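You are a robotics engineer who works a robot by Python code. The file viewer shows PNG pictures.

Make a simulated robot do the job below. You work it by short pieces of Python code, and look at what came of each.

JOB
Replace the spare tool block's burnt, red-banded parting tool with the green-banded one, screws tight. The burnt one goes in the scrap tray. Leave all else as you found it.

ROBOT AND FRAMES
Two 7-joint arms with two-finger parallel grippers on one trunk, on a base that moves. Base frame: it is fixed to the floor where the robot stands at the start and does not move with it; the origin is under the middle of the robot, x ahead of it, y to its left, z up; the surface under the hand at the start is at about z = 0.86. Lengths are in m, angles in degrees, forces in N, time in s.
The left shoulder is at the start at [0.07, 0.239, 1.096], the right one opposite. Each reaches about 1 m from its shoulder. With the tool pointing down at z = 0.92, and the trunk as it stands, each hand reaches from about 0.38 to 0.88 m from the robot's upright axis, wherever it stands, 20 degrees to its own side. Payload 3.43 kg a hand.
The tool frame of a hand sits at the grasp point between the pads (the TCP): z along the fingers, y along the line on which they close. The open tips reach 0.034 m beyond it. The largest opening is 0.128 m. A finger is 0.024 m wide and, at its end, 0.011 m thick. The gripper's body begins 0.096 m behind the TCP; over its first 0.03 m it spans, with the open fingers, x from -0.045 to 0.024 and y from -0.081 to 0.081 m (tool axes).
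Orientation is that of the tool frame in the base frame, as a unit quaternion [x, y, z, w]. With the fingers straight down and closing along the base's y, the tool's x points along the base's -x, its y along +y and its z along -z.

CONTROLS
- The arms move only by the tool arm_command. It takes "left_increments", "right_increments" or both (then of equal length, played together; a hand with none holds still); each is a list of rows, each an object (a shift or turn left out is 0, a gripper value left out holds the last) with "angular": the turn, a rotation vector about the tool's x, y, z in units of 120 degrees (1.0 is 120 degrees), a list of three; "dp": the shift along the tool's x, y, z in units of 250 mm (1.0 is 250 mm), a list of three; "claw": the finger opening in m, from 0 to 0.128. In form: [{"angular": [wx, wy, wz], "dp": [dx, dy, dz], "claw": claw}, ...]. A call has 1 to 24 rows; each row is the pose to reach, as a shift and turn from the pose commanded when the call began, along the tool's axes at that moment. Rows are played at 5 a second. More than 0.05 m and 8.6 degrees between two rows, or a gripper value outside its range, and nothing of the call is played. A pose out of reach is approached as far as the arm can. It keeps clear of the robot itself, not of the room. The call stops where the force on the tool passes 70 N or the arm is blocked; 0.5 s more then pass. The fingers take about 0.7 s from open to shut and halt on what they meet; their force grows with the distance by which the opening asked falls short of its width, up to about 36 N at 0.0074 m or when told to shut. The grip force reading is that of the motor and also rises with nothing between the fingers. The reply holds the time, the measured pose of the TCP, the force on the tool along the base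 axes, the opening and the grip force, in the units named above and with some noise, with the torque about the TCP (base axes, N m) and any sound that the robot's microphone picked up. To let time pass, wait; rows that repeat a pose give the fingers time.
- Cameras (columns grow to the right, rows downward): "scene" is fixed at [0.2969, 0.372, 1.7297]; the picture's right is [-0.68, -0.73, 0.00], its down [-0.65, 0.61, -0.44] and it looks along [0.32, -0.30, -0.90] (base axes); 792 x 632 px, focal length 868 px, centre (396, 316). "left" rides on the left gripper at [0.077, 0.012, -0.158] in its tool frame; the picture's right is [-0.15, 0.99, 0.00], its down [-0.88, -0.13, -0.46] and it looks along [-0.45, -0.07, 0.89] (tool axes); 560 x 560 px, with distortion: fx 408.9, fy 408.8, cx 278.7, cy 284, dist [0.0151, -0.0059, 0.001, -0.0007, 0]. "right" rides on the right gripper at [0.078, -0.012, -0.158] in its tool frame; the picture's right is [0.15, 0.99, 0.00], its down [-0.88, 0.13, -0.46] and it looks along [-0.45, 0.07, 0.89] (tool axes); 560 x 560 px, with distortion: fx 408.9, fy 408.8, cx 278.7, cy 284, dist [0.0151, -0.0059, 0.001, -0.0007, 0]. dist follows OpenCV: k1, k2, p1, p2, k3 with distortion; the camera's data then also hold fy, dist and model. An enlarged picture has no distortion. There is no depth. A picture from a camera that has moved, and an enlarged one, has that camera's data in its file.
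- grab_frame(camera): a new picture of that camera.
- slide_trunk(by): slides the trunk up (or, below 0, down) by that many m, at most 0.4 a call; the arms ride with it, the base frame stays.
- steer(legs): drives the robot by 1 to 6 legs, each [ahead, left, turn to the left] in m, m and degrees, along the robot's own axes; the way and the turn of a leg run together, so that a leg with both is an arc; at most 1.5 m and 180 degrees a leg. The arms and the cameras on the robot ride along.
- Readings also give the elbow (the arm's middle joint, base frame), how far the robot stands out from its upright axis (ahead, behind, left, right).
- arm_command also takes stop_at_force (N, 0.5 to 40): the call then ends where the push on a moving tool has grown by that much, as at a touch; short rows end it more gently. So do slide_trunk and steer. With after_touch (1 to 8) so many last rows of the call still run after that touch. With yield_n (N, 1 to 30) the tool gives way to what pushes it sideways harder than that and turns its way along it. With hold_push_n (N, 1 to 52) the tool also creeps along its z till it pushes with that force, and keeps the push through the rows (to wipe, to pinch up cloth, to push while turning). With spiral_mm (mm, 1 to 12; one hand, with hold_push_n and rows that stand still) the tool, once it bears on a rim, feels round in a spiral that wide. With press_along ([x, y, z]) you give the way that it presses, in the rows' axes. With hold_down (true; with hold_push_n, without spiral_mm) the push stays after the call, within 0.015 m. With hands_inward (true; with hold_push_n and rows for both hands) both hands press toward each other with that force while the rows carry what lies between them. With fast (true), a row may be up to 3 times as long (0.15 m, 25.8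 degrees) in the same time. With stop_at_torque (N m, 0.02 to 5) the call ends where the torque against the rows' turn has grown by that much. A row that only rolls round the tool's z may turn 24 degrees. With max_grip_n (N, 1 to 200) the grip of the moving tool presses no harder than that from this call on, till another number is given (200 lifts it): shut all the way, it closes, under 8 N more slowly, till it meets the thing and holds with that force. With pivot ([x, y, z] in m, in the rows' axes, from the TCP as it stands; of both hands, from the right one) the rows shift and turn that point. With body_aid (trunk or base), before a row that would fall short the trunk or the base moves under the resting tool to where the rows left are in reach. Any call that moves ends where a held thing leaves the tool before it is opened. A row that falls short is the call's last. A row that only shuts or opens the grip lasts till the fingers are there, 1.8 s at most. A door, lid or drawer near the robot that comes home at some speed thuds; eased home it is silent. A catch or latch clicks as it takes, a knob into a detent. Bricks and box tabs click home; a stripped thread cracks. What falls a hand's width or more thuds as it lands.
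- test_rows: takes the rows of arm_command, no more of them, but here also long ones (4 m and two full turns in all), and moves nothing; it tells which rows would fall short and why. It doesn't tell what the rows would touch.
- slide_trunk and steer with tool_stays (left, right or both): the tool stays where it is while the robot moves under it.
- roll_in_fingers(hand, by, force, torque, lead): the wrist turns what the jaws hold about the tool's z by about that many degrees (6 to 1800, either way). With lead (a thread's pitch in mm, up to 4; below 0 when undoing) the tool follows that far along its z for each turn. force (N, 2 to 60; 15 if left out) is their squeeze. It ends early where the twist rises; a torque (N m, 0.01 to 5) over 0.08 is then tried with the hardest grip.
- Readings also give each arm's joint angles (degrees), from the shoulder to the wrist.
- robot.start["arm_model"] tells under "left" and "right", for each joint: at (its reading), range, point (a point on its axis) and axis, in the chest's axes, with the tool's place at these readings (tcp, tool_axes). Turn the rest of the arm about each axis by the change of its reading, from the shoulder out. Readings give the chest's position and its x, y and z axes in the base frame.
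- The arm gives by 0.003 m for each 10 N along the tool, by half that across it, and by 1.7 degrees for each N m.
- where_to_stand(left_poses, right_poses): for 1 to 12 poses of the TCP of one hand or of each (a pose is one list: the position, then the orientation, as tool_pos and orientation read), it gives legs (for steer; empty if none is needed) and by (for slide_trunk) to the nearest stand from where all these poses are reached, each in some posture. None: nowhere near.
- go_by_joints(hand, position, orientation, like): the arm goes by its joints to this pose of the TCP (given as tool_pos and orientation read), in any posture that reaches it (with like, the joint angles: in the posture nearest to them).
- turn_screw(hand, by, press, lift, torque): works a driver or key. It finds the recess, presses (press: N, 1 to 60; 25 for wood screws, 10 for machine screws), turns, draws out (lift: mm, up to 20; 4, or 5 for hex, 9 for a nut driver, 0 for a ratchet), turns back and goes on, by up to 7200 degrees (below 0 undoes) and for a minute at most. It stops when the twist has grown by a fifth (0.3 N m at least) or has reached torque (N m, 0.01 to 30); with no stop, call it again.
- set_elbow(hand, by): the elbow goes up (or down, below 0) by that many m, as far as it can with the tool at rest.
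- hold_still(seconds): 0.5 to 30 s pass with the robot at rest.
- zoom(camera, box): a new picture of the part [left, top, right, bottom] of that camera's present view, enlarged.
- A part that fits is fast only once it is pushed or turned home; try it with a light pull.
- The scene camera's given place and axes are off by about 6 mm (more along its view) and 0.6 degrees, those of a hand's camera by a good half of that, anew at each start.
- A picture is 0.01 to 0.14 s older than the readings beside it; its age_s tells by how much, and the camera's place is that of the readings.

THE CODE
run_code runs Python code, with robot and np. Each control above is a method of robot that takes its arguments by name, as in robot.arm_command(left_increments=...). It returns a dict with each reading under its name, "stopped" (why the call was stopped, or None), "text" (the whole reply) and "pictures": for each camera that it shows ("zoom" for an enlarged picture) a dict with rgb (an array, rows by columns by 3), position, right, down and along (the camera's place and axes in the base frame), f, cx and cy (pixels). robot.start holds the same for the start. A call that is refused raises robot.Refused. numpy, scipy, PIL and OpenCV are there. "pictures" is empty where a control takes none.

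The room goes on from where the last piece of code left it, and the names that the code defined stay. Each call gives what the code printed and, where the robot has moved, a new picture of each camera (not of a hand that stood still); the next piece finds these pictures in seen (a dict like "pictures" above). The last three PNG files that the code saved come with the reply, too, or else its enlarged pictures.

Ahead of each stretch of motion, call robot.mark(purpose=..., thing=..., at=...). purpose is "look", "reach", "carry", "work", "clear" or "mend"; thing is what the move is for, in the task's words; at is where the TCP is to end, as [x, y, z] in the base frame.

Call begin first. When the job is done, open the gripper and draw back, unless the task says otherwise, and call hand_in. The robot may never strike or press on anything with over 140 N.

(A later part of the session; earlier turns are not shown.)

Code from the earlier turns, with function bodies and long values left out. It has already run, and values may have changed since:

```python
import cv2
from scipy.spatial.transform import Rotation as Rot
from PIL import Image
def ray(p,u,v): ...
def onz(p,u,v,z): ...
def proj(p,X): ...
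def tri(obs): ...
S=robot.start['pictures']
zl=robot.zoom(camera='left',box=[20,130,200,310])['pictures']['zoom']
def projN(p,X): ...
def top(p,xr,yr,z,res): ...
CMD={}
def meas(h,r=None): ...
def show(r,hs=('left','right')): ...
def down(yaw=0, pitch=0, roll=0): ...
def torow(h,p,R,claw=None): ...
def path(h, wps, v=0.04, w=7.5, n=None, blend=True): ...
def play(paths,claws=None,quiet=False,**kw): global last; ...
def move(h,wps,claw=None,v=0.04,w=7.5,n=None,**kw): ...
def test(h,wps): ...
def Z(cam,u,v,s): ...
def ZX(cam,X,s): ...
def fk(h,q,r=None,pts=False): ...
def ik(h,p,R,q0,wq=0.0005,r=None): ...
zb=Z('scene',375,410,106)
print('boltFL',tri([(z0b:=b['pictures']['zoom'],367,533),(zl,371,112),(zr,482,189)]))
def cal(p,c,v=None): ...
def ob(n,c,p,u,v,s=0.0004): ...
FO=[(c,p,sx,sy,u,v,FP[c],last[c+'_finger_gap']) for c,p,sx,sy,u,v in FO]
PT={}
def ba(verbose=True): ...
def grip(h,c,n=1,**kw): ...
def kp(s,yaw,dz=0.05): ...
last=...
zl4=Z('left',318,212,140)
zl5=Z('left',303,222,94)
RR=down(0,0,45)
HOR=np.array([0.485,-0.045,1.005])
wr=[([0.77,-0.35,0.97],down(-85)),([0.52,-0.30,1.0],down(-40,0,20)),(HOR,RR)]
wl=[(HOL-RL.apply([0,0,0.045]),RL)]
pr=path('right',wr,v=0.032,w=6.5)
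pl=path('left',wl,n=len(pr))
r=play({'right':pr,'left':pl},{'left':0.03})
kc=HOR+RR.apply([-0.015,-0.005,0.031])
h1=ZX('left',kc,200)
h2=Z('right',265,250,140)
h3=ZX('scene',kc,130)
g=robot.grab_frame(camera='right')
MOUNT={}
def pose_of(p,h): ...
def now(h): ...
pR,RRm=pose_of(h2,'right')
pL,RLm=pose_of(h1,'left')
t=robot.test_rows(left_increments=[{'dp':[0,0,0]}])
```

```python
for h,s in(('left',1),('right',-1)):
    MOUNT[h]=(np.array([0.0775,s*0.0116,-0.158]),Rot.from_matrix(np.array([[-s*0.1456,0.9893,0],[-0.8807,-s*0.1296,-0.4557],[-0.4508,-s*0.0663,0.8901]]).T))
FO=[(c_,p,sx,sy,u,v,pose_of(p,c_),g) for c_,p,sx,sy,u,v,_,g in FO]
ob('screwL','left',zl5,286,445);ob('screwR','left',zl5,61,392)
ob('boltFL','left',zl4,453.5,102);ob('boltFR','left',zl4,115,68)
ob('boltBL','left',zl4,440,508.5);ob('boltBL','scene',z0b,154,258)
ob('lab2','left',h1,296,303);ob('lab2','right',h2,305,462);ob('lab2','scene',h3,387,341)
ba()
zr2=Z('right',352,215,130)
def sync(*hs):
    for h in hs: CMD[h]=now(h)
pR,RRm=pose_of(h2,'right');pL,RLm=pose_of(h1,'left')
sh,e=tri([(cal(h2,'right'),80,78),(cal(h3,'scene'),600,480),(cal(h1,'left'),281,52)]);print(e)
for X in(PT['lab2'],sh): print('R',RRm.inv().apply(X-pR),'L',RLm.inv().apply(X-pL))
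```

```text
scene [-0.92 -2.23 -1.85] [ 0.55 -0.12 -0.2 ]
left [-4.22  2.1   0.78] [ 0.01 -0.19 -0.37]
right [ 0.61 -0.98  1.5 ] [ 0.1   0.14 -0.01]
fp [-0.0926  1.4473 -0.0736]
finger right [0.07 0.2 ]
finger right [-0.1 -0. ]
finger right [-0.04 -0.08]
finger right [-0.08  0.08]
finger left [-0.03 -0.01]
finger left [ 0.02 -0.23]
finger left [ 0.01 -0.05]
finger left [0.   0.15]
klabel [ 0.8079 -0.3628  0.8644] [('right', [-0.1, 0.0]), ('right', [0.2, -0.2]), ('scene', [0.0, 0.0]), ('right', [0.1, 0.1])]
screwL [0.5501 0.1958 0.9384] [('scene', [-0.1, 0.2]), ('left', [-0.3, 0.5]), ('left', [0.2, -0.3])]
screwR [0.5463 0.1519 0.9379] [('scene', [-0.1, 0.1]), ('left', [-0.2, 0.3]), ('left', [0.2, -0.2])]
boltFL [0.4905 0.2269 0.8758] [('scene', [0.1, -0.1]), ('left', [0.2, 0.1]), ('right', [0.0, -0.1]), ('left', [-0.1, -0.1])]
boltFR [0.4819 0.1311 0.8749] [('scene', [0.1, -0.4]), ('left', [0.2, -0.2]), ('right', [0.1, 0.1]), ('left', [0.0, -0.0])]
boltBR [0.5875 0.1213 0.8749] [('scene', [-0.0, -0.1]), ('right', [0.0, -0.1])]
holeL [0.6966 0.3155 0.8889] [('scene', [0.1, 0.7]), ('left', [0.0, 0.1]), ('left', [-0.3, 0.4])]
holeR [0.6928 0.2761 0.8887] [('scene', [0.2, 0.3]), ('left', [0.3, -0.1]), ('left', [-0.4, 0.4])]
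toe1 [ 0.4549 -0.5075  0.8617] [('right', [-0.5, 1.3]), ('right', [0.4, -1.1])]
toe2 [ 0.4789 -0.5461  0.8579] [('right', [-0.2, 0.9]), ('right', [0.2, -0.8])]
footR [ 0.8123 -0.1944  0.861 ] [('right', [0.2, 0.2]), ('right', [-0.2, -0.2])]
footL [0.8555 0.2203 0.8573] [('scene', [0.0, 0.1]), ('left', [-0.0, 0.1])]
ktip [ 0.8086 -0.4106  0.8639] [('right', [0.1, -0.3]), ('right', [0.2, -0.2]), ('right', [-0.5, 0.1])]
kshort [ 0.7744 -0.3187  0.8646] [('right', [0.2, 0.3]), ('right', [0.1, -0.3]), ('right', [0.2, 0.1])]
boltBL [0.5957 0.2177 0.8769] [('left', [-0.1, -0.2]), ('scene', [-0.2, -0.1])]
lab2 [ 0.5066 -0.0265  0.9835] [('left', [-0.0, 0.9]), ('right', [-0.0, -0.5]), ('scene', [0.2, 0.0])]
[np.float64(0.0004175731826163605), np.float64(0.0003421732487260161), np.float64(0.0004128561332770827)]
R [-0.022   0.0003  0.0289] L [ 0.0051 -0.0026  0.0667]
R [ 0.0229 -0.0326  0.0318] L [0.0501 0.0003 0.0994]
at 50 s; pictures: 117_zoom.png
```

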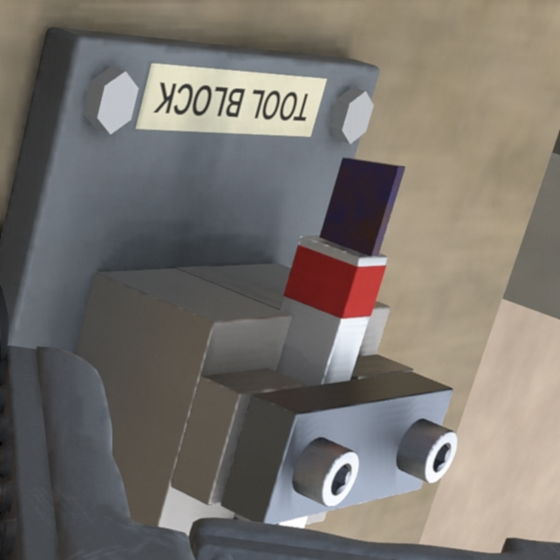

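```python
ob('screwL','right',zr2,444,456);ob('screwR','right',zr2,341,478);ob('boltFR','right',zr2,118,104);ob('boltFL','right',zr2,358,116)
sync('left')
p,R=CMD['left']
tp=p+R.apply([-0.0025,0.0,0.0457])
RLt=RRm*Rot.from_euler('x',90,degrees=True);print(np.degrees((R.inv()*RLt).as_rotvec()))
robot.mark(purpose='reach',thing='hex key',at=tp.tolist())
r=move('left',[(tp,RLt)],v=0.015)
pL,RLm=now('left');pR2,RR2=now('right')
for k in([-0.022,0.0003,0.0318],[0.0229,-0.0326,0.0318]): print(RLm.inv().apply(pR2+RR2.apply(k)-pL))
h1=Z('left',285,240,200)
```

```text
[ 0.0335  0.1855 -0.0743]
t 51.2 stopped: None
left [0.5165, -0.0108, 0.9951] z [-0.002 -0.704 -0.71 ] y [ 0.004  0.71  -0.704] F [1.2, 0.1, 0.4] T [0.03, 0.03, -0.01] gap 0.0299 gf 0.1 
   q [103.2, 38.4, -95.8, 118.3, 111.4, -43.6, 73.9] elb [0.4176, 0.4821, 1.1751]
[0.0091 0.0004 0.0204]
[0.0541 0.0003 0.0531]
at 51 s; pictures: scene, left, 122_zoom.png
```

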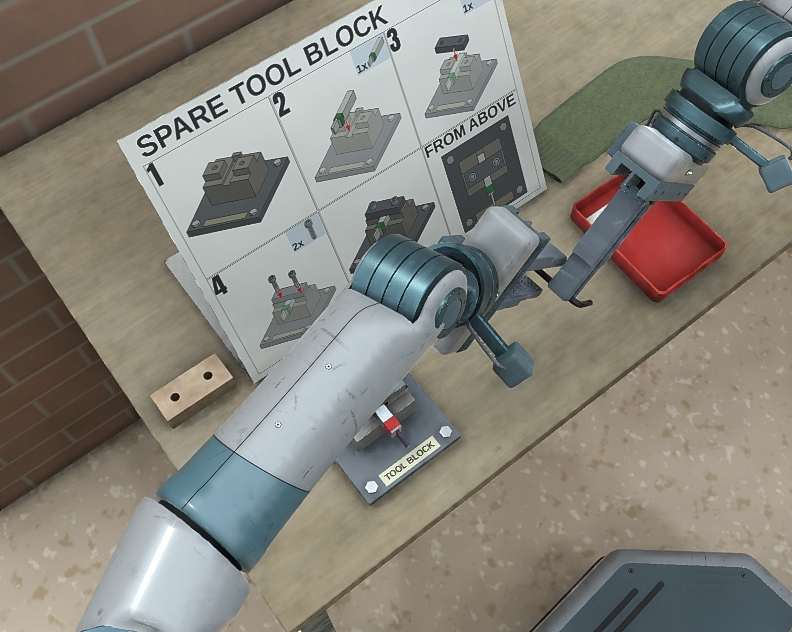

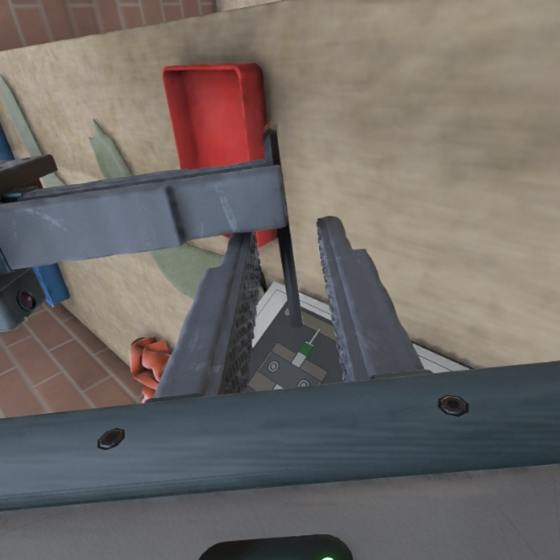

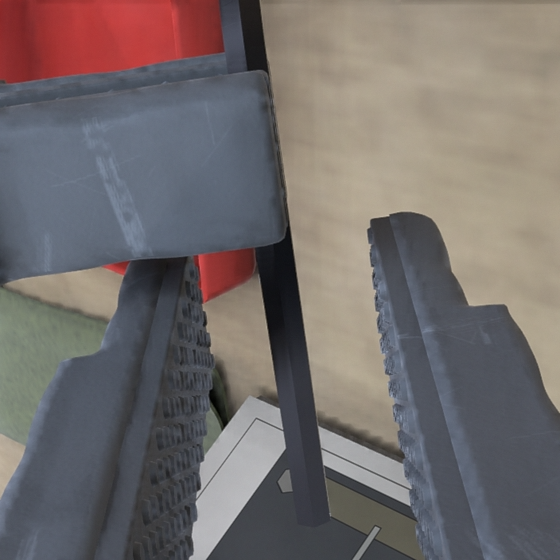

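```python
r=play({'left':[CMD['left']]*2},{'left':[0.013,0.0]},max_grip_n=200)
if 0.003<r['left_finger_gap']<0.008:
    HO_REL=(now('left'),now('right'))
    sync('right');p,R=CMD['right']
    tp=p-R.apply([0,0,0.06])
    robot.mark(purpose='clear',thing='hex key',at=tp.tolist())
    r=play({'right':[(p,R)]+path('right',[(tp,R)],v=0.025)},{'right':0.032})
    h1=Z('left',280,215,240);h3=ZX('scene',kc,130);h2=ZX('right',kc,220)
```

```text
t 52.2 stopped: None
left [0.5165, -0.011, 0.995] z [-0.006 -0.704 -0.71 ] y [-0.002  0.71  -0.704] F [-0.8, -1.4, 0.4] T [-0.02, 0.0, 0.07] gap 0.0047 gf 36.2 
   q [103.2, 38.4, -95.8, 118.3, 111.5, -43.6, 73.9] elb [0.419, 0.4793, 1.1716]
t 54.1 stopped: None
right [0.4848, -0.0895, 1.0461] z [ 0.007  0.706 -0.708] y [0.001 0.708 0.706] F [0.3, 0.0, 0.4] T [0.01, 0.02, -0.01] gap 0.0323 gf 0.0 
   q [109.4, 52.9, -93.8, 123.7, -57.3, 51.0, -114.4] elb [0.3345, -0.561, 1.1873]
at 54 s; pictures: scene, right, left, 129_zoom.png, 131_zoom.png, 133_zoom.png
```

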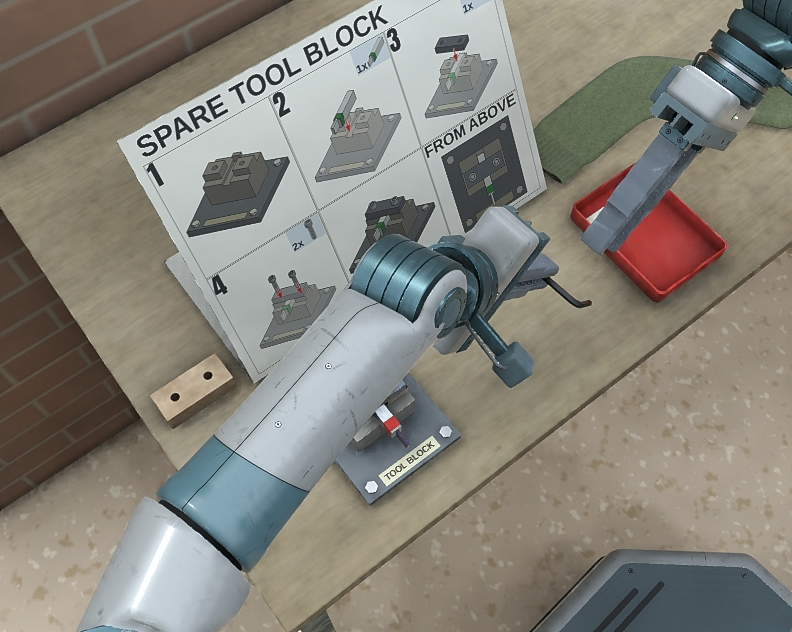

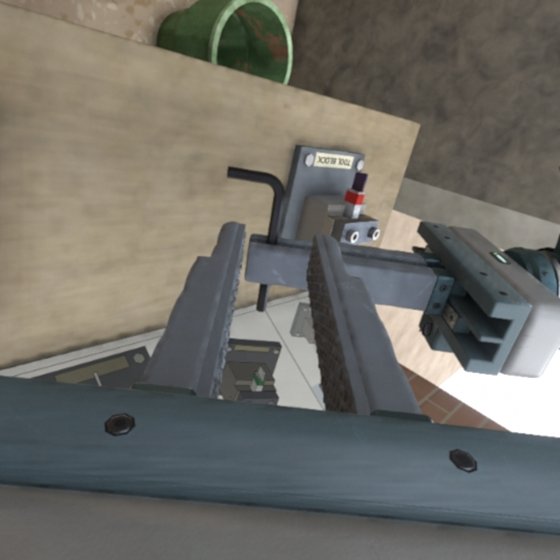

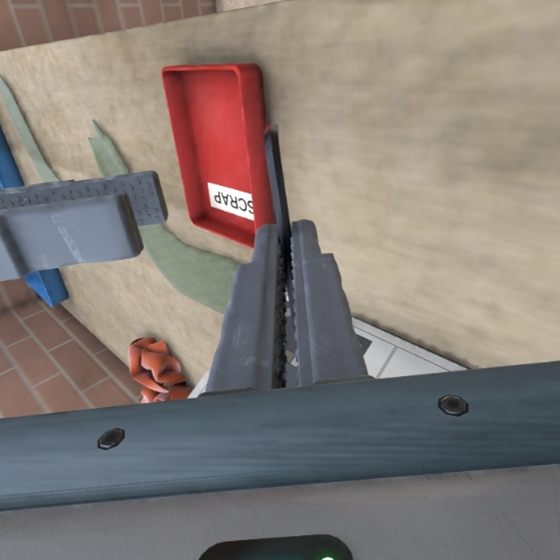

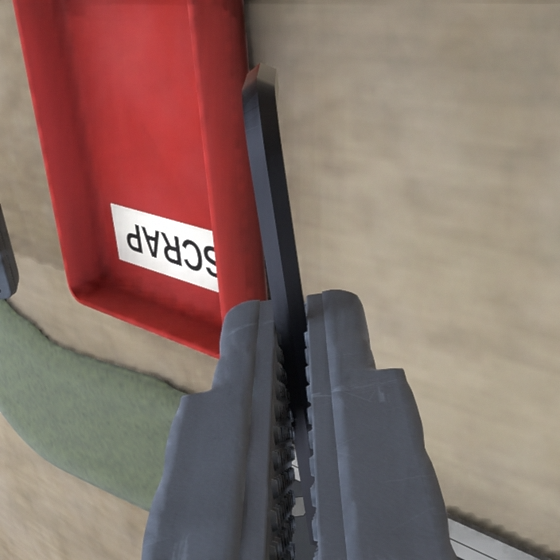

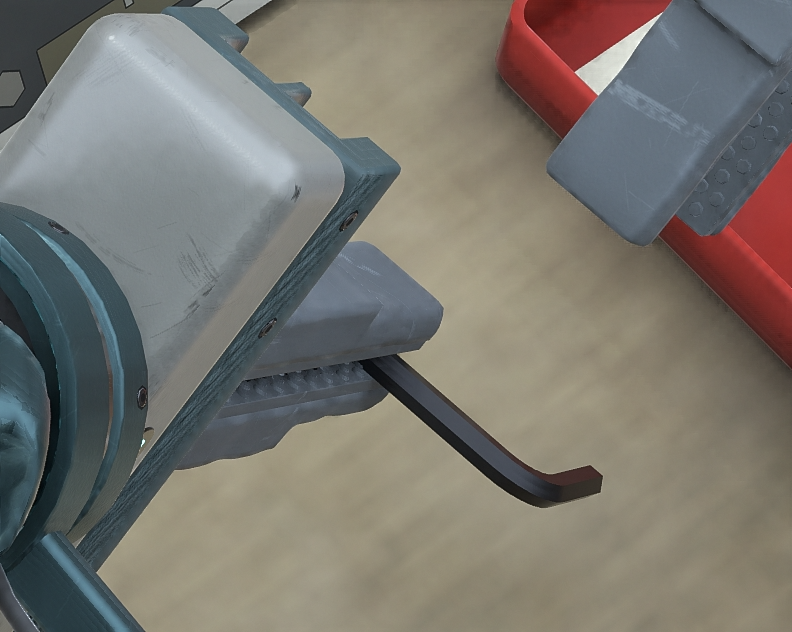

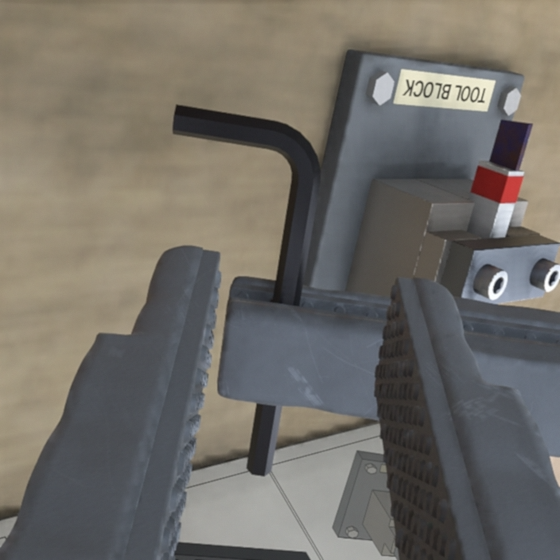

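```python
ob('kt1','right',h2,175,120);ob('kt1','scene',h3,594,479)
ba(False)
pL,RLm=pose_of(h1,'left');KT=RLm.inv().apply(PT['kt1']-pL);print('KT',KT,proj(cal(h1,'left'),PT['kt1']))
def onplane(p,u,v,P0,n):
    o,d=ray(p,u,v);return o+d*((P0-o)@n)/(d@n)
for uv in[(175,120),(272,134),(305,180),(287,300),(258,472)]:
    print(RLm.inv().apply(onplane(cal(h2,'right'),*uv,pL,RLm.apply([0,1,0]))-pL))
print(PT['screwL'],PT['screwR'])
def topat(p,c,X,half=0.008,n=360):
    return top(cal(p,c),(X[0]-half,X[0]+half),(X[1]-half,X[1]+half),X[2],2*half/n)[:n,:n].copy()
rows=[]
for s in('screwL','screwR'):
    rows.append(np.hstack([topat(p,c_,PT[s]) for p,c_ in((zb,'scene'),(zl,'left'),(zl5,'left'))]))
Image.fromarray(np.vstack(rows)).save('hex.png')
```

```text
scene [-1.8  -2.05 -2.78] [ 0.54 -0.06 -0.28]
left [-4.87  2.53  0.78] [ 0.14 -0.02 -0.35]
right [ 0.56 -1.35  1.68] [ 0.02  0.16 -0.01]
fp [-0.0902  1.457   0.0446]
KT [ 0.0533 -0.0001  0.0515] [263.5699  79.544 ]
[ 0.053  -0.      0.0515]
[ 0.0532 -0.      0.0287]
[0.0435 0.     0.0194]
[ 0.0124 -0.      0.0194]
[-0.039  -0.      0.0201]
[0.5504 0.1954 0.9361] [0.5466 0.1513 0.9356]
at 54 s; pictures: hex.png
```

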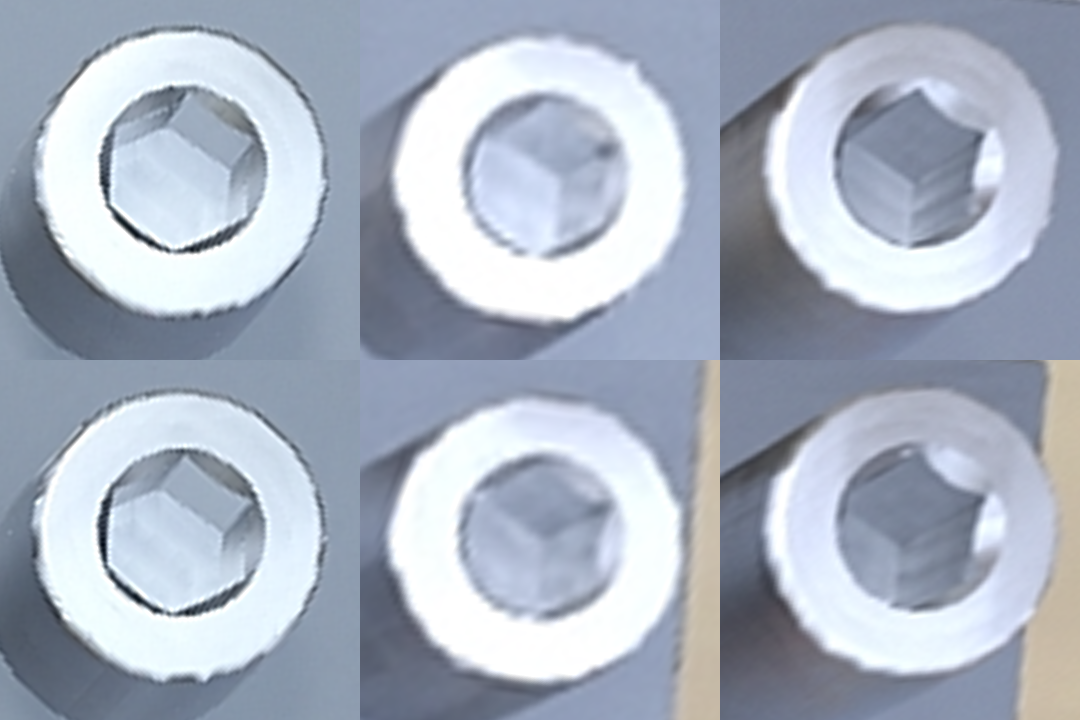

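```python
KT=np.array([0.0532,0.0,0.0515])
def kpose(X,yaw,tilt=None):
    R=down(yaw)
    if tilt is not None: R=R*tilt
    return (np.array(X)-R.apply(KT),R)
sync('left')
SR=PT['screwR'].copy();SL=PT['screwL'].copy()
wl=[([0.51,0.09,1.04],down(-90,0,-15)),kpose(SR+[0,0,0.03],-165),kpose(SR+[0,0,0.007],-185)]
test('left',wl)
pl=path('left',wl,w=8.0);print(len(pl))
q=np.array(last['left_joint angles'])
for p,R in pl[::3]+pl[-1:]:
    q,e=ik('left',p,R,q);print(q.round(),round(e,3),(p+R.apply(KT)).round(3))
for y in range(-185,116,30):
    q,e=ik('left',*kpose(SR,y),q);print(y,q.round(),round(e,3))
```

```text
left hand would fall short: row 3 (row 3: joint 3, 7 at its end (1 is at the shoulder); short by 0.009 m and 86.0 degrees; another posture of the arm reaches the last pose; with body_aid the robot looks for a place from which the rows are in reach)
25
[102.  39. -94. 116. 115. -47.  67.] 0.0 [ 0.461 -0.038  0.96 ]
[101.  36. -89. 108. 124. -66.  40.] 0.0 [0.456 0.014 0.963]
[102.  32. -87. 102. 126. -82.  19.] 0.0 [0.463 0.066 0.969]
[104.  29. -86.  99. 125. -94.   1.] 0.0 [0.479 0.112 0.98 ]
[ 106.   27.  -86.  100.  120. -103.  -18.] 0.0 [0.501 0.147 0.988]
[ 104.   29.  -83.  106.  115. -104.  -38.] 0.0 [0.521 0.157 0.978]
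[ 102.   32.  -79.  111.  110. -104.  -59.] 0.0 [0.538 0.158 0.971]
[ 100.   35.  -76.  117.  106. -103.  -81.] 0.0 [0.547 0.152 0.965]
[  96.   38.  -75.  119.  104. -103. -102.] 0.0 [0.547 0.151 0.943]
[  96.   38.  -75.  119.  104. -103. -102.] 0.0 [0.547 0.151 0.943]
-185 [  96.   38.  -76.  120.  103. -103. -102.] 0.0
-155 [  98.   35.  -79.  118.  103. -101.  -70.] 0.0
-125 [ 99.  32. -81. 113. 103. -99. -41.] 0.0
-95 [101.  30. -84. 108. 102. -98. -15.] 0.0
-65 [102.  29. -87. 103. 102. -96.  10.] 0.0
-35 [103.  30. -89. 100. 102. -95.  35.] 0.0
-5 [104.  33. -91.  99. 103. -94.  62.] 0.0
25 [106.  36. -94. 101. 104. -93.  90.] 0.0
55 [108.  40. -96. 105. 105. -92. 120.] 0.0
85 [111.  42. -99. 110. 106. -90. 152.] 0.0
115 [ 141.   29. -141.  115.  126.  -59.  170.] 0.0
at 54 s; pictures: scene
```

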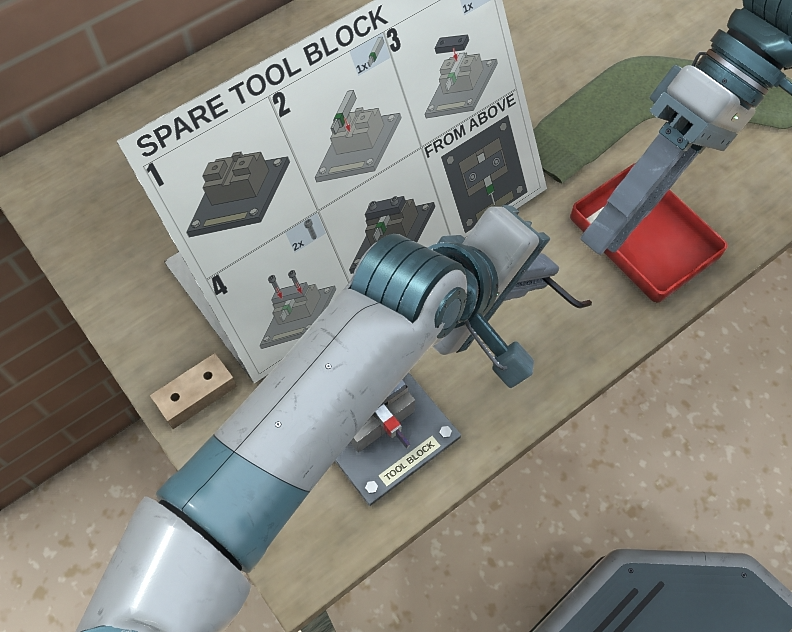

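```python
def torows(h,ps,cls=None):
    rows=[];prev=np.zeros(3)
    for i,(p,R) in enumerate(ps):
        d=torow(h,p,R,cls[i] if cls is not None else None);a=np.array(d['angular']);n=np.linalg.norm(a)
        if n>1e-6:
            b_=a*(1-3/n)
            if np.linalg.norm(b_-prev)<np.linalg.norm(a-prev): a=b_
        d['angular']=a.tolist();prev=a;rows.append(d)
    return rows
def test(h,wps):
    r=robot.test_rows(**{h+'_increments':torows(h,wps)}); print(r['text']); return r
def play(paths,claws=None,quiet=False,**kw):
    global last
    claws=claws or {}
    N=max(len(p) for p in paths.values())
    cl={}
    for h in paths:
        paths[h]=paths[h]+[paths[h][-1]]*(N-len(paths[h]))
        c=claws.get(h)
        cl[h]=c if isinstance(c,(list,np.ndarray)) else [c]*N
    for i in range(0,N,24):
        args={h+'_increments':torows(h,paths[h][i:i+24],cl[h][i:i+24]) for h in paths}
        r=robot.arm_command(**args,**kw); last=r
        for h in paths:
            CMD[h]=paths[h][i:i+24][-1]
            if r['stopped'] or any(k in kw for k in('hold_push_n','yield_n')): CMD[h]=now(h)
        ex=[l for l in r['text'].split('\n') if not l.startswith(('time_s','left_','right_','trunk tr','robot x','stands','chest','stopped in','left joints','right joints'))]
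        if ex: print('EXTRA',ex)
        if r['stopped']: break
    if not quiet: show(r,list(paths))
    return r
def ktip():
    p,R=now('left');return p+R.apply(KT),R
def kinfo(S0):
    t,R=ktip();x=R.apply([-1,0,0]);print('tip-screw mm',((t-S0)*1000).round(2),'yaw',round(np.degrees(np.arctan2(x[1],x[0])),2),'lean',np.degrees(R.apply([0,0,1])[:2]).round(2))
t=test('left',wl)
if 'every row' in t['text']:
    robot.mark(purpose='carry',thing='hex key to the right screw',at=wl[-1][0].tolist())
    r=play({'left':path('left',wl,w=8.0,n=24)}) if max(np.degrees((a[1].inv()*b_[1]).magnitude()) for a,b_ in zip(path('left',wl,w=8.0,n=24),path('left',wl,w=8.0,n=24)[1:]))<8.55 else play({'left':pl})
    kinfo(SR)
    k1=ZX('left',SR,130);k2=ZX('right',SR+[0,0.005,0.01],94)
```

```text
every row is in reach
t 59.4 stopped: None
left [0.4942, 0.1573, 0.9943] z [-0.006 -0.002 -1.   ] y [-0.084 -0.996  0.002] F [0.8, -0.5, 0.0] T [-0.01, 0.01, 0.02] gap 0.0047 gf 36.1 
   q [98.0, 38.3, -77.1, 119.5, 104.6, -102.1, -101.4] elb [0.4217, 0.4807, 1.1542]
tip-screw mm [0.77 3.36 6.69] yaw 175.12 lean [-0.24 -0.07]
at 59 s; pictures: scene, left, 142_zoom.png, 144_zoom.png
```

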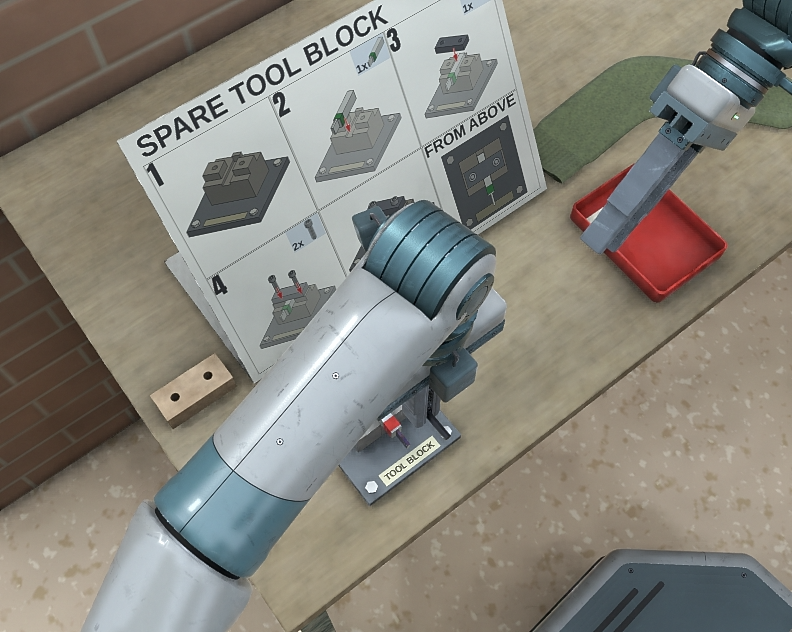

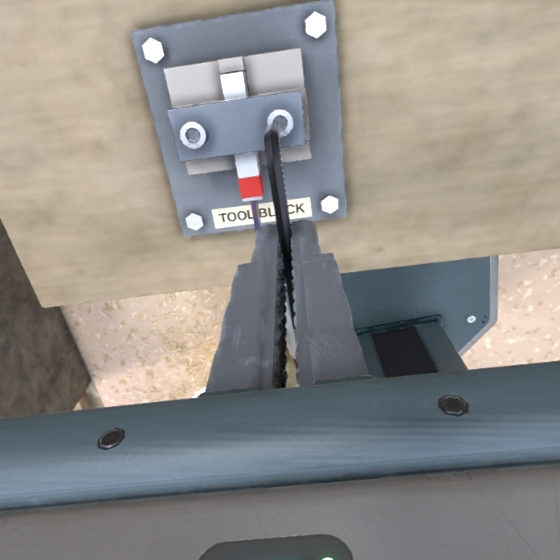

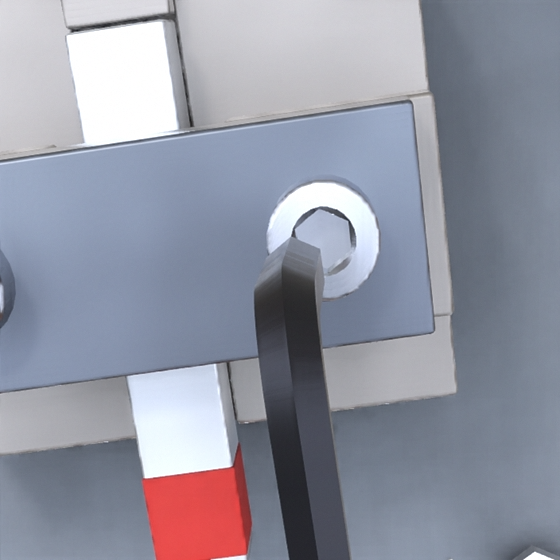

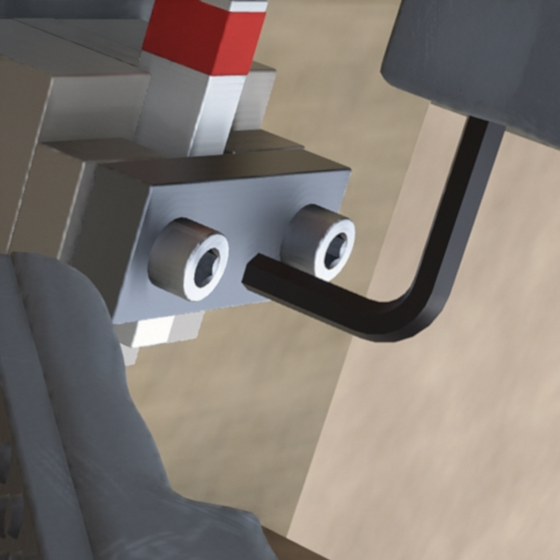

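```python
k3=Z('left',238,130,230)
ob('screwR','left',k1,323.5,239);ob('screwR','right',k2,207,266);ob('screwL','right',k2,335,249.5)
ba(False)
SR,e=tri([(cal(k1,'left'),323.5,239),(cal(k2,'right'),207,266)]);print(SR,e,PT['screwR'],PT['screwL'])
pL,RLm=pose_of(k1,'left')
tc,e=tri([(cal(k1,'left'),292,237),(cal(k2,'right'),243,283)]);print(RLm.inv().apply(tc-pL),e)
def drawkey(p,c,extra=()):
    q=cal(p,c);im=p['rgb'].copy();pL,RLm=now('left')
    for dz in(0,-0.022):
        for k in range(6):
            u=proj(q,pL+RLm.apply(KT+[0.00346*np.cos(k*np.pi/3),0.00346*np.sin(k*np.pi/3),dz]));cv2.circle(im,(int(round(u[0])),int(round(u[1]))),1,(0,255,0),-1)
    for X in extra:
        for k in range(24):
            u=proj(q,X+[0.0065*np.cos(k*np.pi/12),0.0065*np.sin(k*np.pi/12),0]);cv2.circle(im,(int(round(u[0])),int(round(u[1]))),1,(255,0,0),-1)
    return im
Image.fromarray(np.hstack([drawkey(k1,'left',[SR]),drawkey(k2,'right',[SR])])).save('f.png')
Image.fromarray(k3['rgb']).resize((1120,1120),Image.BICUBIC).save('z1.png')
kinfo(SR)
```

```text
scene [-2.09  0.02 -2.54] [ 0.73 -0.08 -0.18]
left [-4.76  2.09  1.37] [-0.05 -0.04 -0.35]
right [ 0.69 -1.84  2.23] [-0.19  0.12  0.02]
fp [-0.1544  1.0489 -0.6867]
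[0.5479 0.1513 0.9353] [np.float64(0.0006171643641660257), np.float64(0.0006171643641660211)] [0.5477 0.1512 0.9355] [0.5515 0.1952 0.9358]
[ 0.0553 -0.0001  0.0526] [np.float64(0.0006465620533775856), np.float64(0.0006465620533776755)]
tip-screw mm [-0.54  3.39  7.03] yaw 175.12 lean [-0.24 -0.07]
at 59 s; pictures: f.png, z1.png
```

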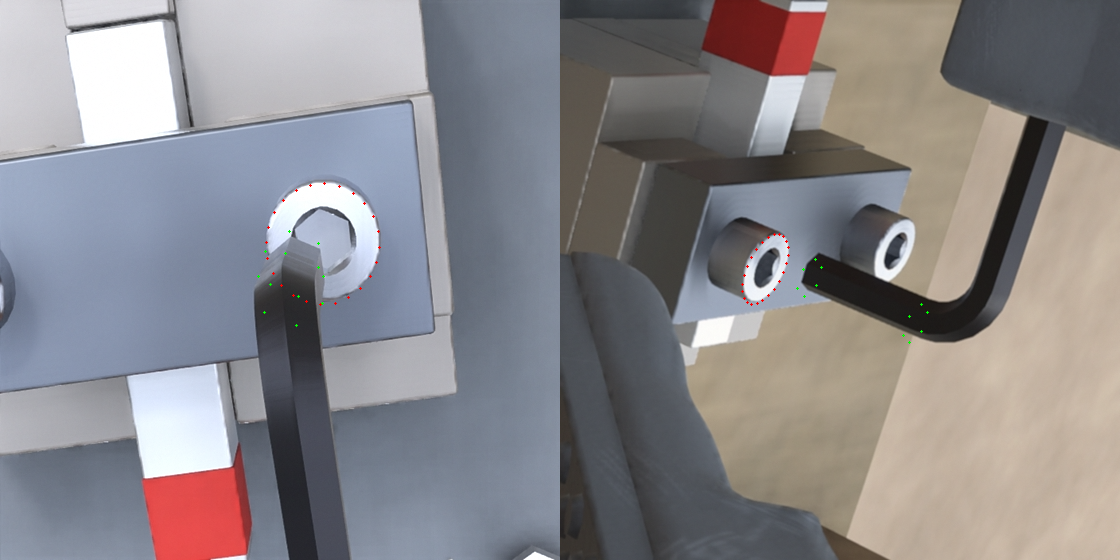

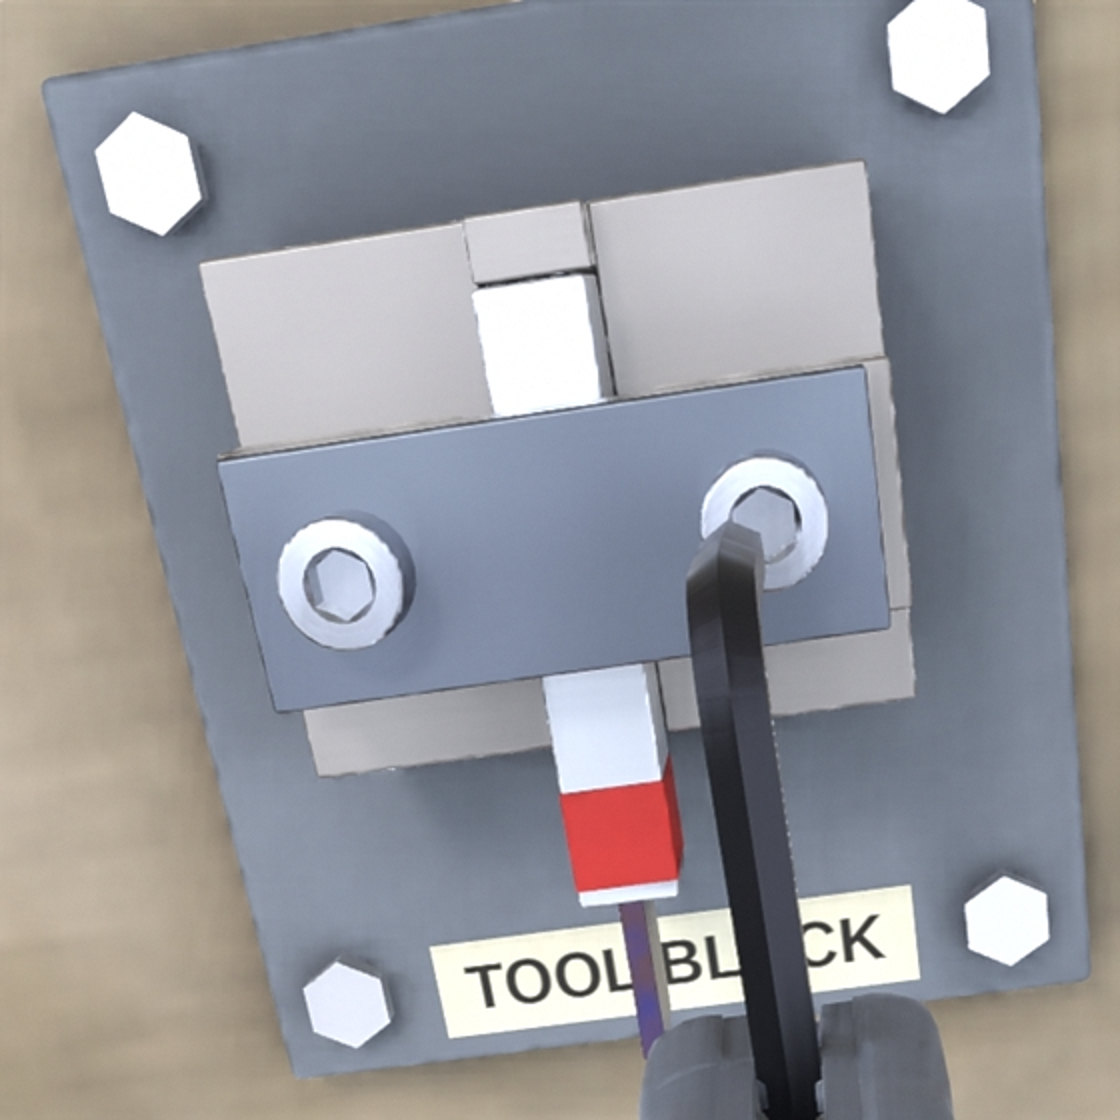

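```python
q=cal(k1,'left')
tc=onplane(q,292,237,pL+RLm.apply(KT),RLm.apply([0,0,1]));KT=RLm.inv().apply(tc-pL)-[0.00346,0,0];print(KT)
SR=onz(q,323.5,239,0.9355);SL=onz(cal(k3,'left'),339/2,584/2,0.9355);print(SR,SL)
for n,uv in dict(rearL=(474,290),rearR=(584,275),frontL=(581,906),frontR=(678,895)).items(): print(n,onz(cal(k3,'left'),uv[0]/2,uv[1]/2,0.9175))
sync('left')
robot.mark(purpose='work',thing='right screw',at=kpose(SR-[0,0,0.005],-185)[0].tolist())
r=move('left',[kpose(SR+[0,0,0.002],-185)],n=3)
kinfo(SR)
k1=ZX('left',SR,94);k2=ZX('right',SR+[0,0.005,0.01],94)
Image.fromarray(np.hstack([drawkey(k1,'left',[SR]),k2['rgb']])).save('f.png')
```

```text
[0.0526 0.0002 0.0515]
[0.5485 0.151  0.9355] [0.5525 0.1949 0.9355]
rearL [0.5756 0.1759 0.9175]
rearR [0.5744 0.1644 0.9175]
frontL [0.5098 0.1823 0.9175]
frontR [0.5085 0.1707 0.9175]
t 60.4 stopped: None
left [0.4951, 0.1531, 0.9889] z [ 0.004 -0.    -1.   ] y [-0.084 -0.996 -0.   ] F [0.5, -0.7, 0.3] T [0.02, 0.01, -0.04] gap 0.0047 gf 35.2 
   q [97.6, 37.8, -77.4, 119.9, 103.6, -101.6, -100.7] elb [0.4268, 0.4758, 1.1506]
tip-screw mm [-1.85 -4.09  2.57] yaw 175.15 lean [ 0.26 -0.12]
at 60 s; pictures: scene, left, f.png
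```

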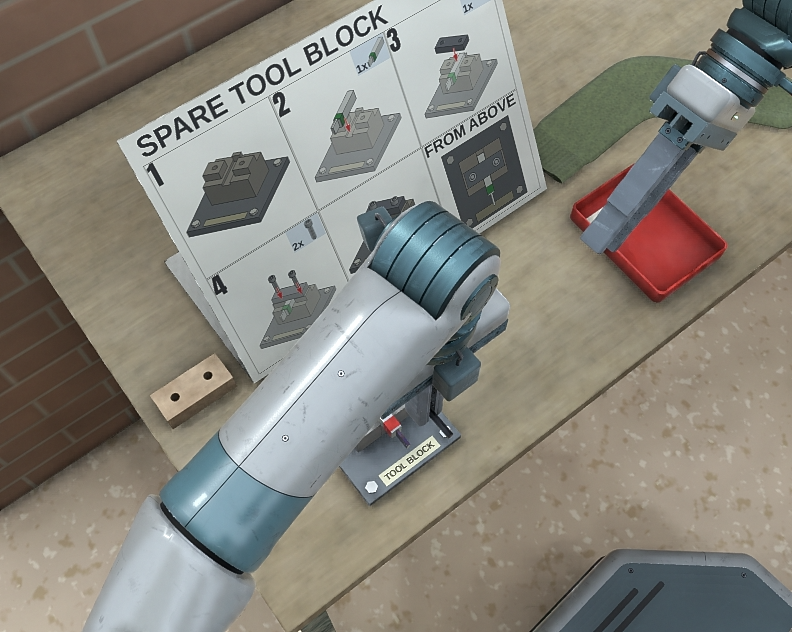

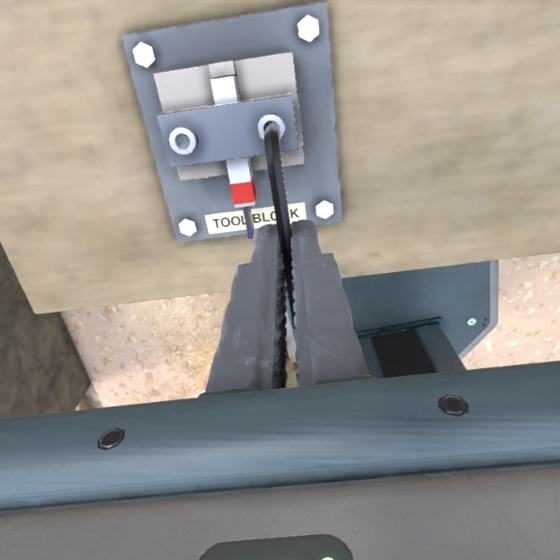

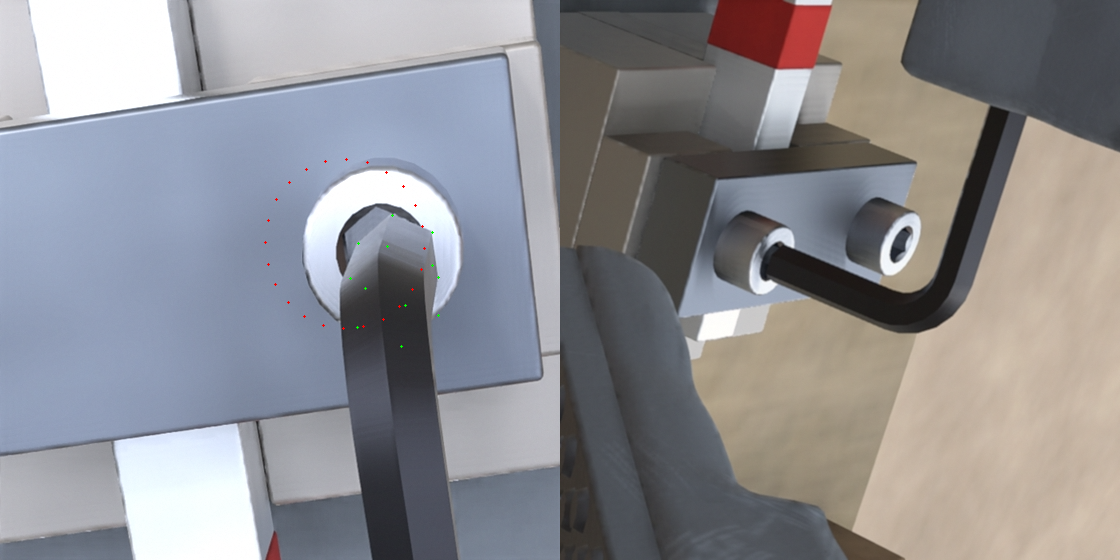

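```python
from scipy.ndimage import map_coordinates,gaussian_filter
from scipy.optimize import minimize
def intool(p,h):
    # the calibrated camera, expressed in the hand's own frame (free of reading noise)
    q=dict(p);q['position']=MOUNT[h][0];q['right'],q['down'],q['along']=MOUNT[h][1].as_matrix().T
    return cal(q,h)
def fitring(p,h,c0,rad=0.0065,span=0.005,skip=None,n=None):
    q=intool(p,h);g=gaussian_filter(p['rgb'].astype(float).mean(2),1.0)
    a=np.radians(np.arange(0,360,4))
    if skip: a=a[np.abs((np.degrees(a)-skip[0]+180)%360-180)>skip[1]]
    e=np.stack([np.cos(a),np.sin(a),0*a],1)
    def sc(d):
        c=np.array(c0)+[d[0],d[1],0];v=[]
        for rr in(rad-0.00022,rad+0.00022):
            u,w,_=projN(q,c+e*rr);v.append(map_coordinates(g,[w,u],order=1))
        return -np.mean(np.tanh((v[0]-v[1])/50))
    G=np.arange(-span,span,0.00025);best=min(((sc((x,y)),x,y) for x in G for y in G))
    s=minimize(lambda d:sc(d/1000),np.array(best[1:])*1000,method='Nelder-Mead',options=dict(initial_simplex=np.array(best[1:])*1000+np.array([[0,0],[.1,0],[0,.1]])))
    return np.array(c0)+[s.x[0]/1000,s.x[1]/1000,0],-s.fun
def keylook(hgt,X=None,save=True):
    p=Z('left',272,128,94);q=intool(p,'left')
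    c_,s=fitring(p,'left',KT+[0,0,hgt],skip=(180,45))
    im=p['rgb'].copy()
    for k in range(6):
        u=proj(q,KT+[0.00346*np.cos(k*np.pi/3),0.00346*np.sin(k*np.pi/3),0]);cv2.circle(im,(int(round(u[0])),int(round(u[1]))),1,(0,255,0),-1)
    for k in range(24):
        u=proj(q,c_+[0.0065*np.cos(k*np.pi/12),0.0065*np.sin(k*np.pi/12),0]);cv2.circle(im,(int(round(u[0])),int(round(u[1]))),1,(255,0,0),-1)
    print('socket - tip (tool axes, mm)',((c_-KT)*1000).round(2),'score',round(s,2))
    if X is not None:
        k2=ZX('right',X+[0,0.003,0.008],94);im=np.hstack([im,k2['rgb']])
    Image.fromarray(im).save('f.png')
    return c_-KT
d=keylook(0.0015,SR)
print(np.degrees((CMD['left'][1].inv()*now('left')[1]).as_rotvec()),np.degrees((CMD['left'][1].inv()*meas('left')[1]).as_rotvec()))
```

```text
socket - tip (tool axes, mm) [ 0.5  -1.23  1.5 ] score 0.72
[-0.0959  0.2714 -0.1454] [ 0.01    0.229  -0.1852]
at 60 s; pictures: f.png
```

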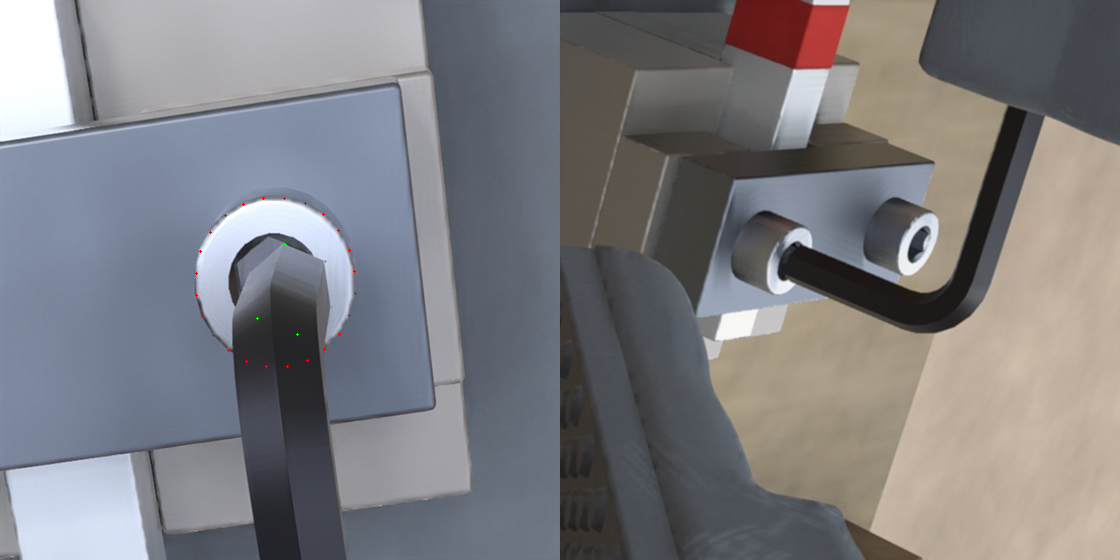

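```python
import re
def avgpose(h):
    a,b_=meas(h),now(h);return (a[0]+b_[0])/2,Rot.concatenate([a[1],b_[1]]).mean()
def play(paths,claws=None,quiet=False,**kw):
    global last
    claws=claws or {}
    N=max(len(p) for p in paths.values())
    cl={}
    for h in paths:
        paths[h]=paths[h]+[paths[h][-1]]*(N-len(paths[h]))
        c=claws.get(h)
        cl[h]=c if isinstance(c,(list,np.ndarray)) else [c]*N
    for i in range(0,N,24):
        args={h+'_increments':torows(h,paths[h][i:i+24],cl[h][i:i+24]) for h in paths}
        r=robot.arm_command(**args,**kw); last=r
        for h in paths:
            seg=[CMD[h]]+paths[h][i:i+24];CMD[h]=seg[-1]
            if r['stopped'] and "row's line" in r['stopped']:
                P,R=avgpose(h);best=None
                for a,b_ in zip(seg,seg[1:]):
                    for t in np.linspace(0,1,21):
                        pp=a[0]+(b_[0]-a[0])*t;Rr=a[1]*Rot.from_rotvec((a[1].inv()*b_[1]).as_rotvec()*t)
                        e=np.sum(((pp-P)/0.001)**2)+(np.degrees((Rr.inv()*R).magnitude())/0.15)**2
                        if best is None or e<best[0]: best=(e,pp,Rr)
                CMD[h]=best[1:]
            elif r['stopped'] or any(k in kw for k in('hold_push_n','yield_n')): CMD[h]=avgpose(h)
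        ex=[l for l in r['text'].split('\n') if not l.startswith(('time_s','left_','right_','trunk tr','robot x','stands','chest','stopped in','left joints','right joints'))]
        if ex: print('EXTRA',ex)
        if r['stopped']: break
    if not quiet: show(r,list(paths))
    return r
def rel(h,ds):
    p,R=CMD[h];return [(p+R.apply(d),R) for d in ds]
def insert(d,depth=0.0055,f=3.5):
    zs=np.arange(0.0002,d[2]+depth+0.0005,0.001)
    return play({'left':rel('left',[[d[0],d[1],z] for z in zs])},stop_at_force=f)
z0=CMD['left'][0][2]
r=insert(d);print(z0-CMD['left'][0][2])
d=keylook(-0.004,SR)
```

```text
t 62.2 stopped: stopped in row 7 (left hand): the force on the tool changed by as much as was asked; the commanded pose now lies on the row's line, as far along as the tool got
left [0.4957, 0.1542, 0.9863] z [ 0.014 -0.003 -1.   ] y [-0.084 -0.996  0.001] F [0.1, -0.2, 0.3] T [0.01, -0.02, 0.02] gap 0.0047 gf 35.6 
   q [97.3, 38.0, -77.4, 120.2, 103.0, -101.5, -100.6] elb [0.4208, 0.4778, 1.1476]
0.0
socket - tip (tool axes, mm) [-0.89 -0.52 -4.  ] score 0.67
at 62 s; pictures: scene, f.png
```

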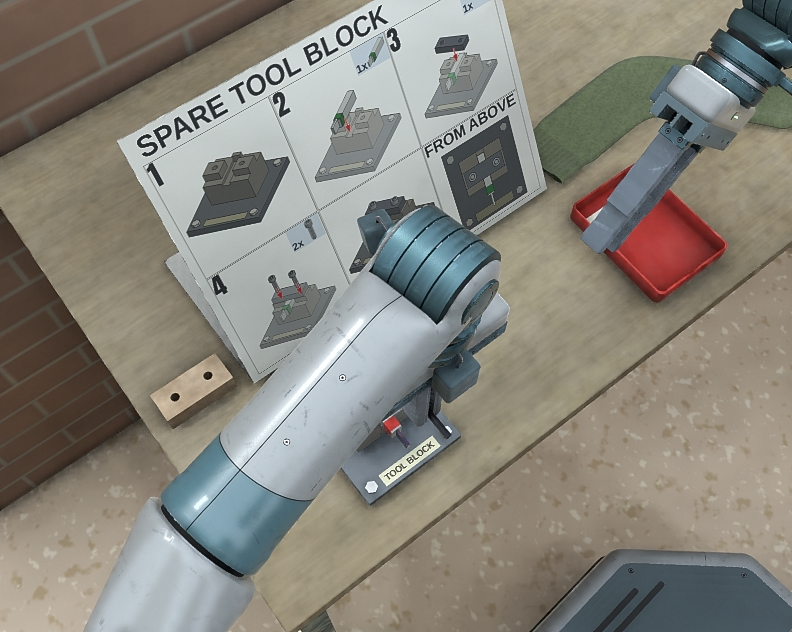

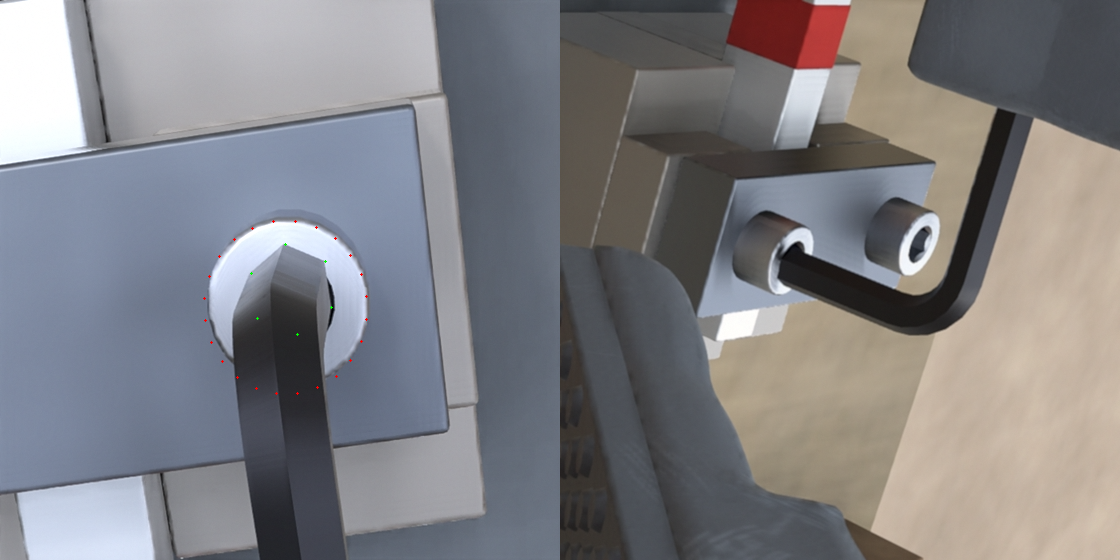

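```python
d=keylook(0.0,SR)
CMD['left']=avgpose('left');kinfo(SR)
def kmove(ds,yaw=None,**kw):
    # shift the key's tip by ds (tool axes), setting the hand upright about the tip
    p,R=CMD['left'];t=p+R.apply(KT);R2=down(yaw) if yaw is not None else R
    return play({'left':[(t+R.apply(x)-R2.apply(KT),R2) for x in ds]},**kw)
r=kmove([[d[0]*.4,d[1]*.4,0.0002],[d[0]*.8,d[1]*.8,0.0005],[d[0],d[1],0.0008],[d[0],d[1],0.0014]],yaw=-185)
d=keylook(-0.001,SR);kinfo(SR)
```

```text
socket - tip (tool axes, mm) [-1.11 -0.36  0.  ] score 0.74
tip-screw mm [-1.5  -1.61  1.82] yaw 175.21 lean [ 0.64 -0.12]
t 63.4 stopped: None
left [0.4951, 0.1552, 0.9867] z [-0.006  0.    -1.   ] y [-0.096 -0.995  0.   ] F [1.3, -1.2, 1.9] T [-0.03, -0.16, -0.07] gap 0.0047 gf 35.9 
   q [99.8, 38.4, -80.8, 119.5, 104.6, -99.3, -102.5] elb [0.4207, 0.4804, 1.1616]
socket - tip (tool axes, mm) [ 0.25 -0.08 -1.  ] score 0.71
tip-screw mm [-0.65 -1.07 -1.02] yaw 174.51 lean [-0.46 -0.07]
at 63 s; pictures: scene, f.png
```

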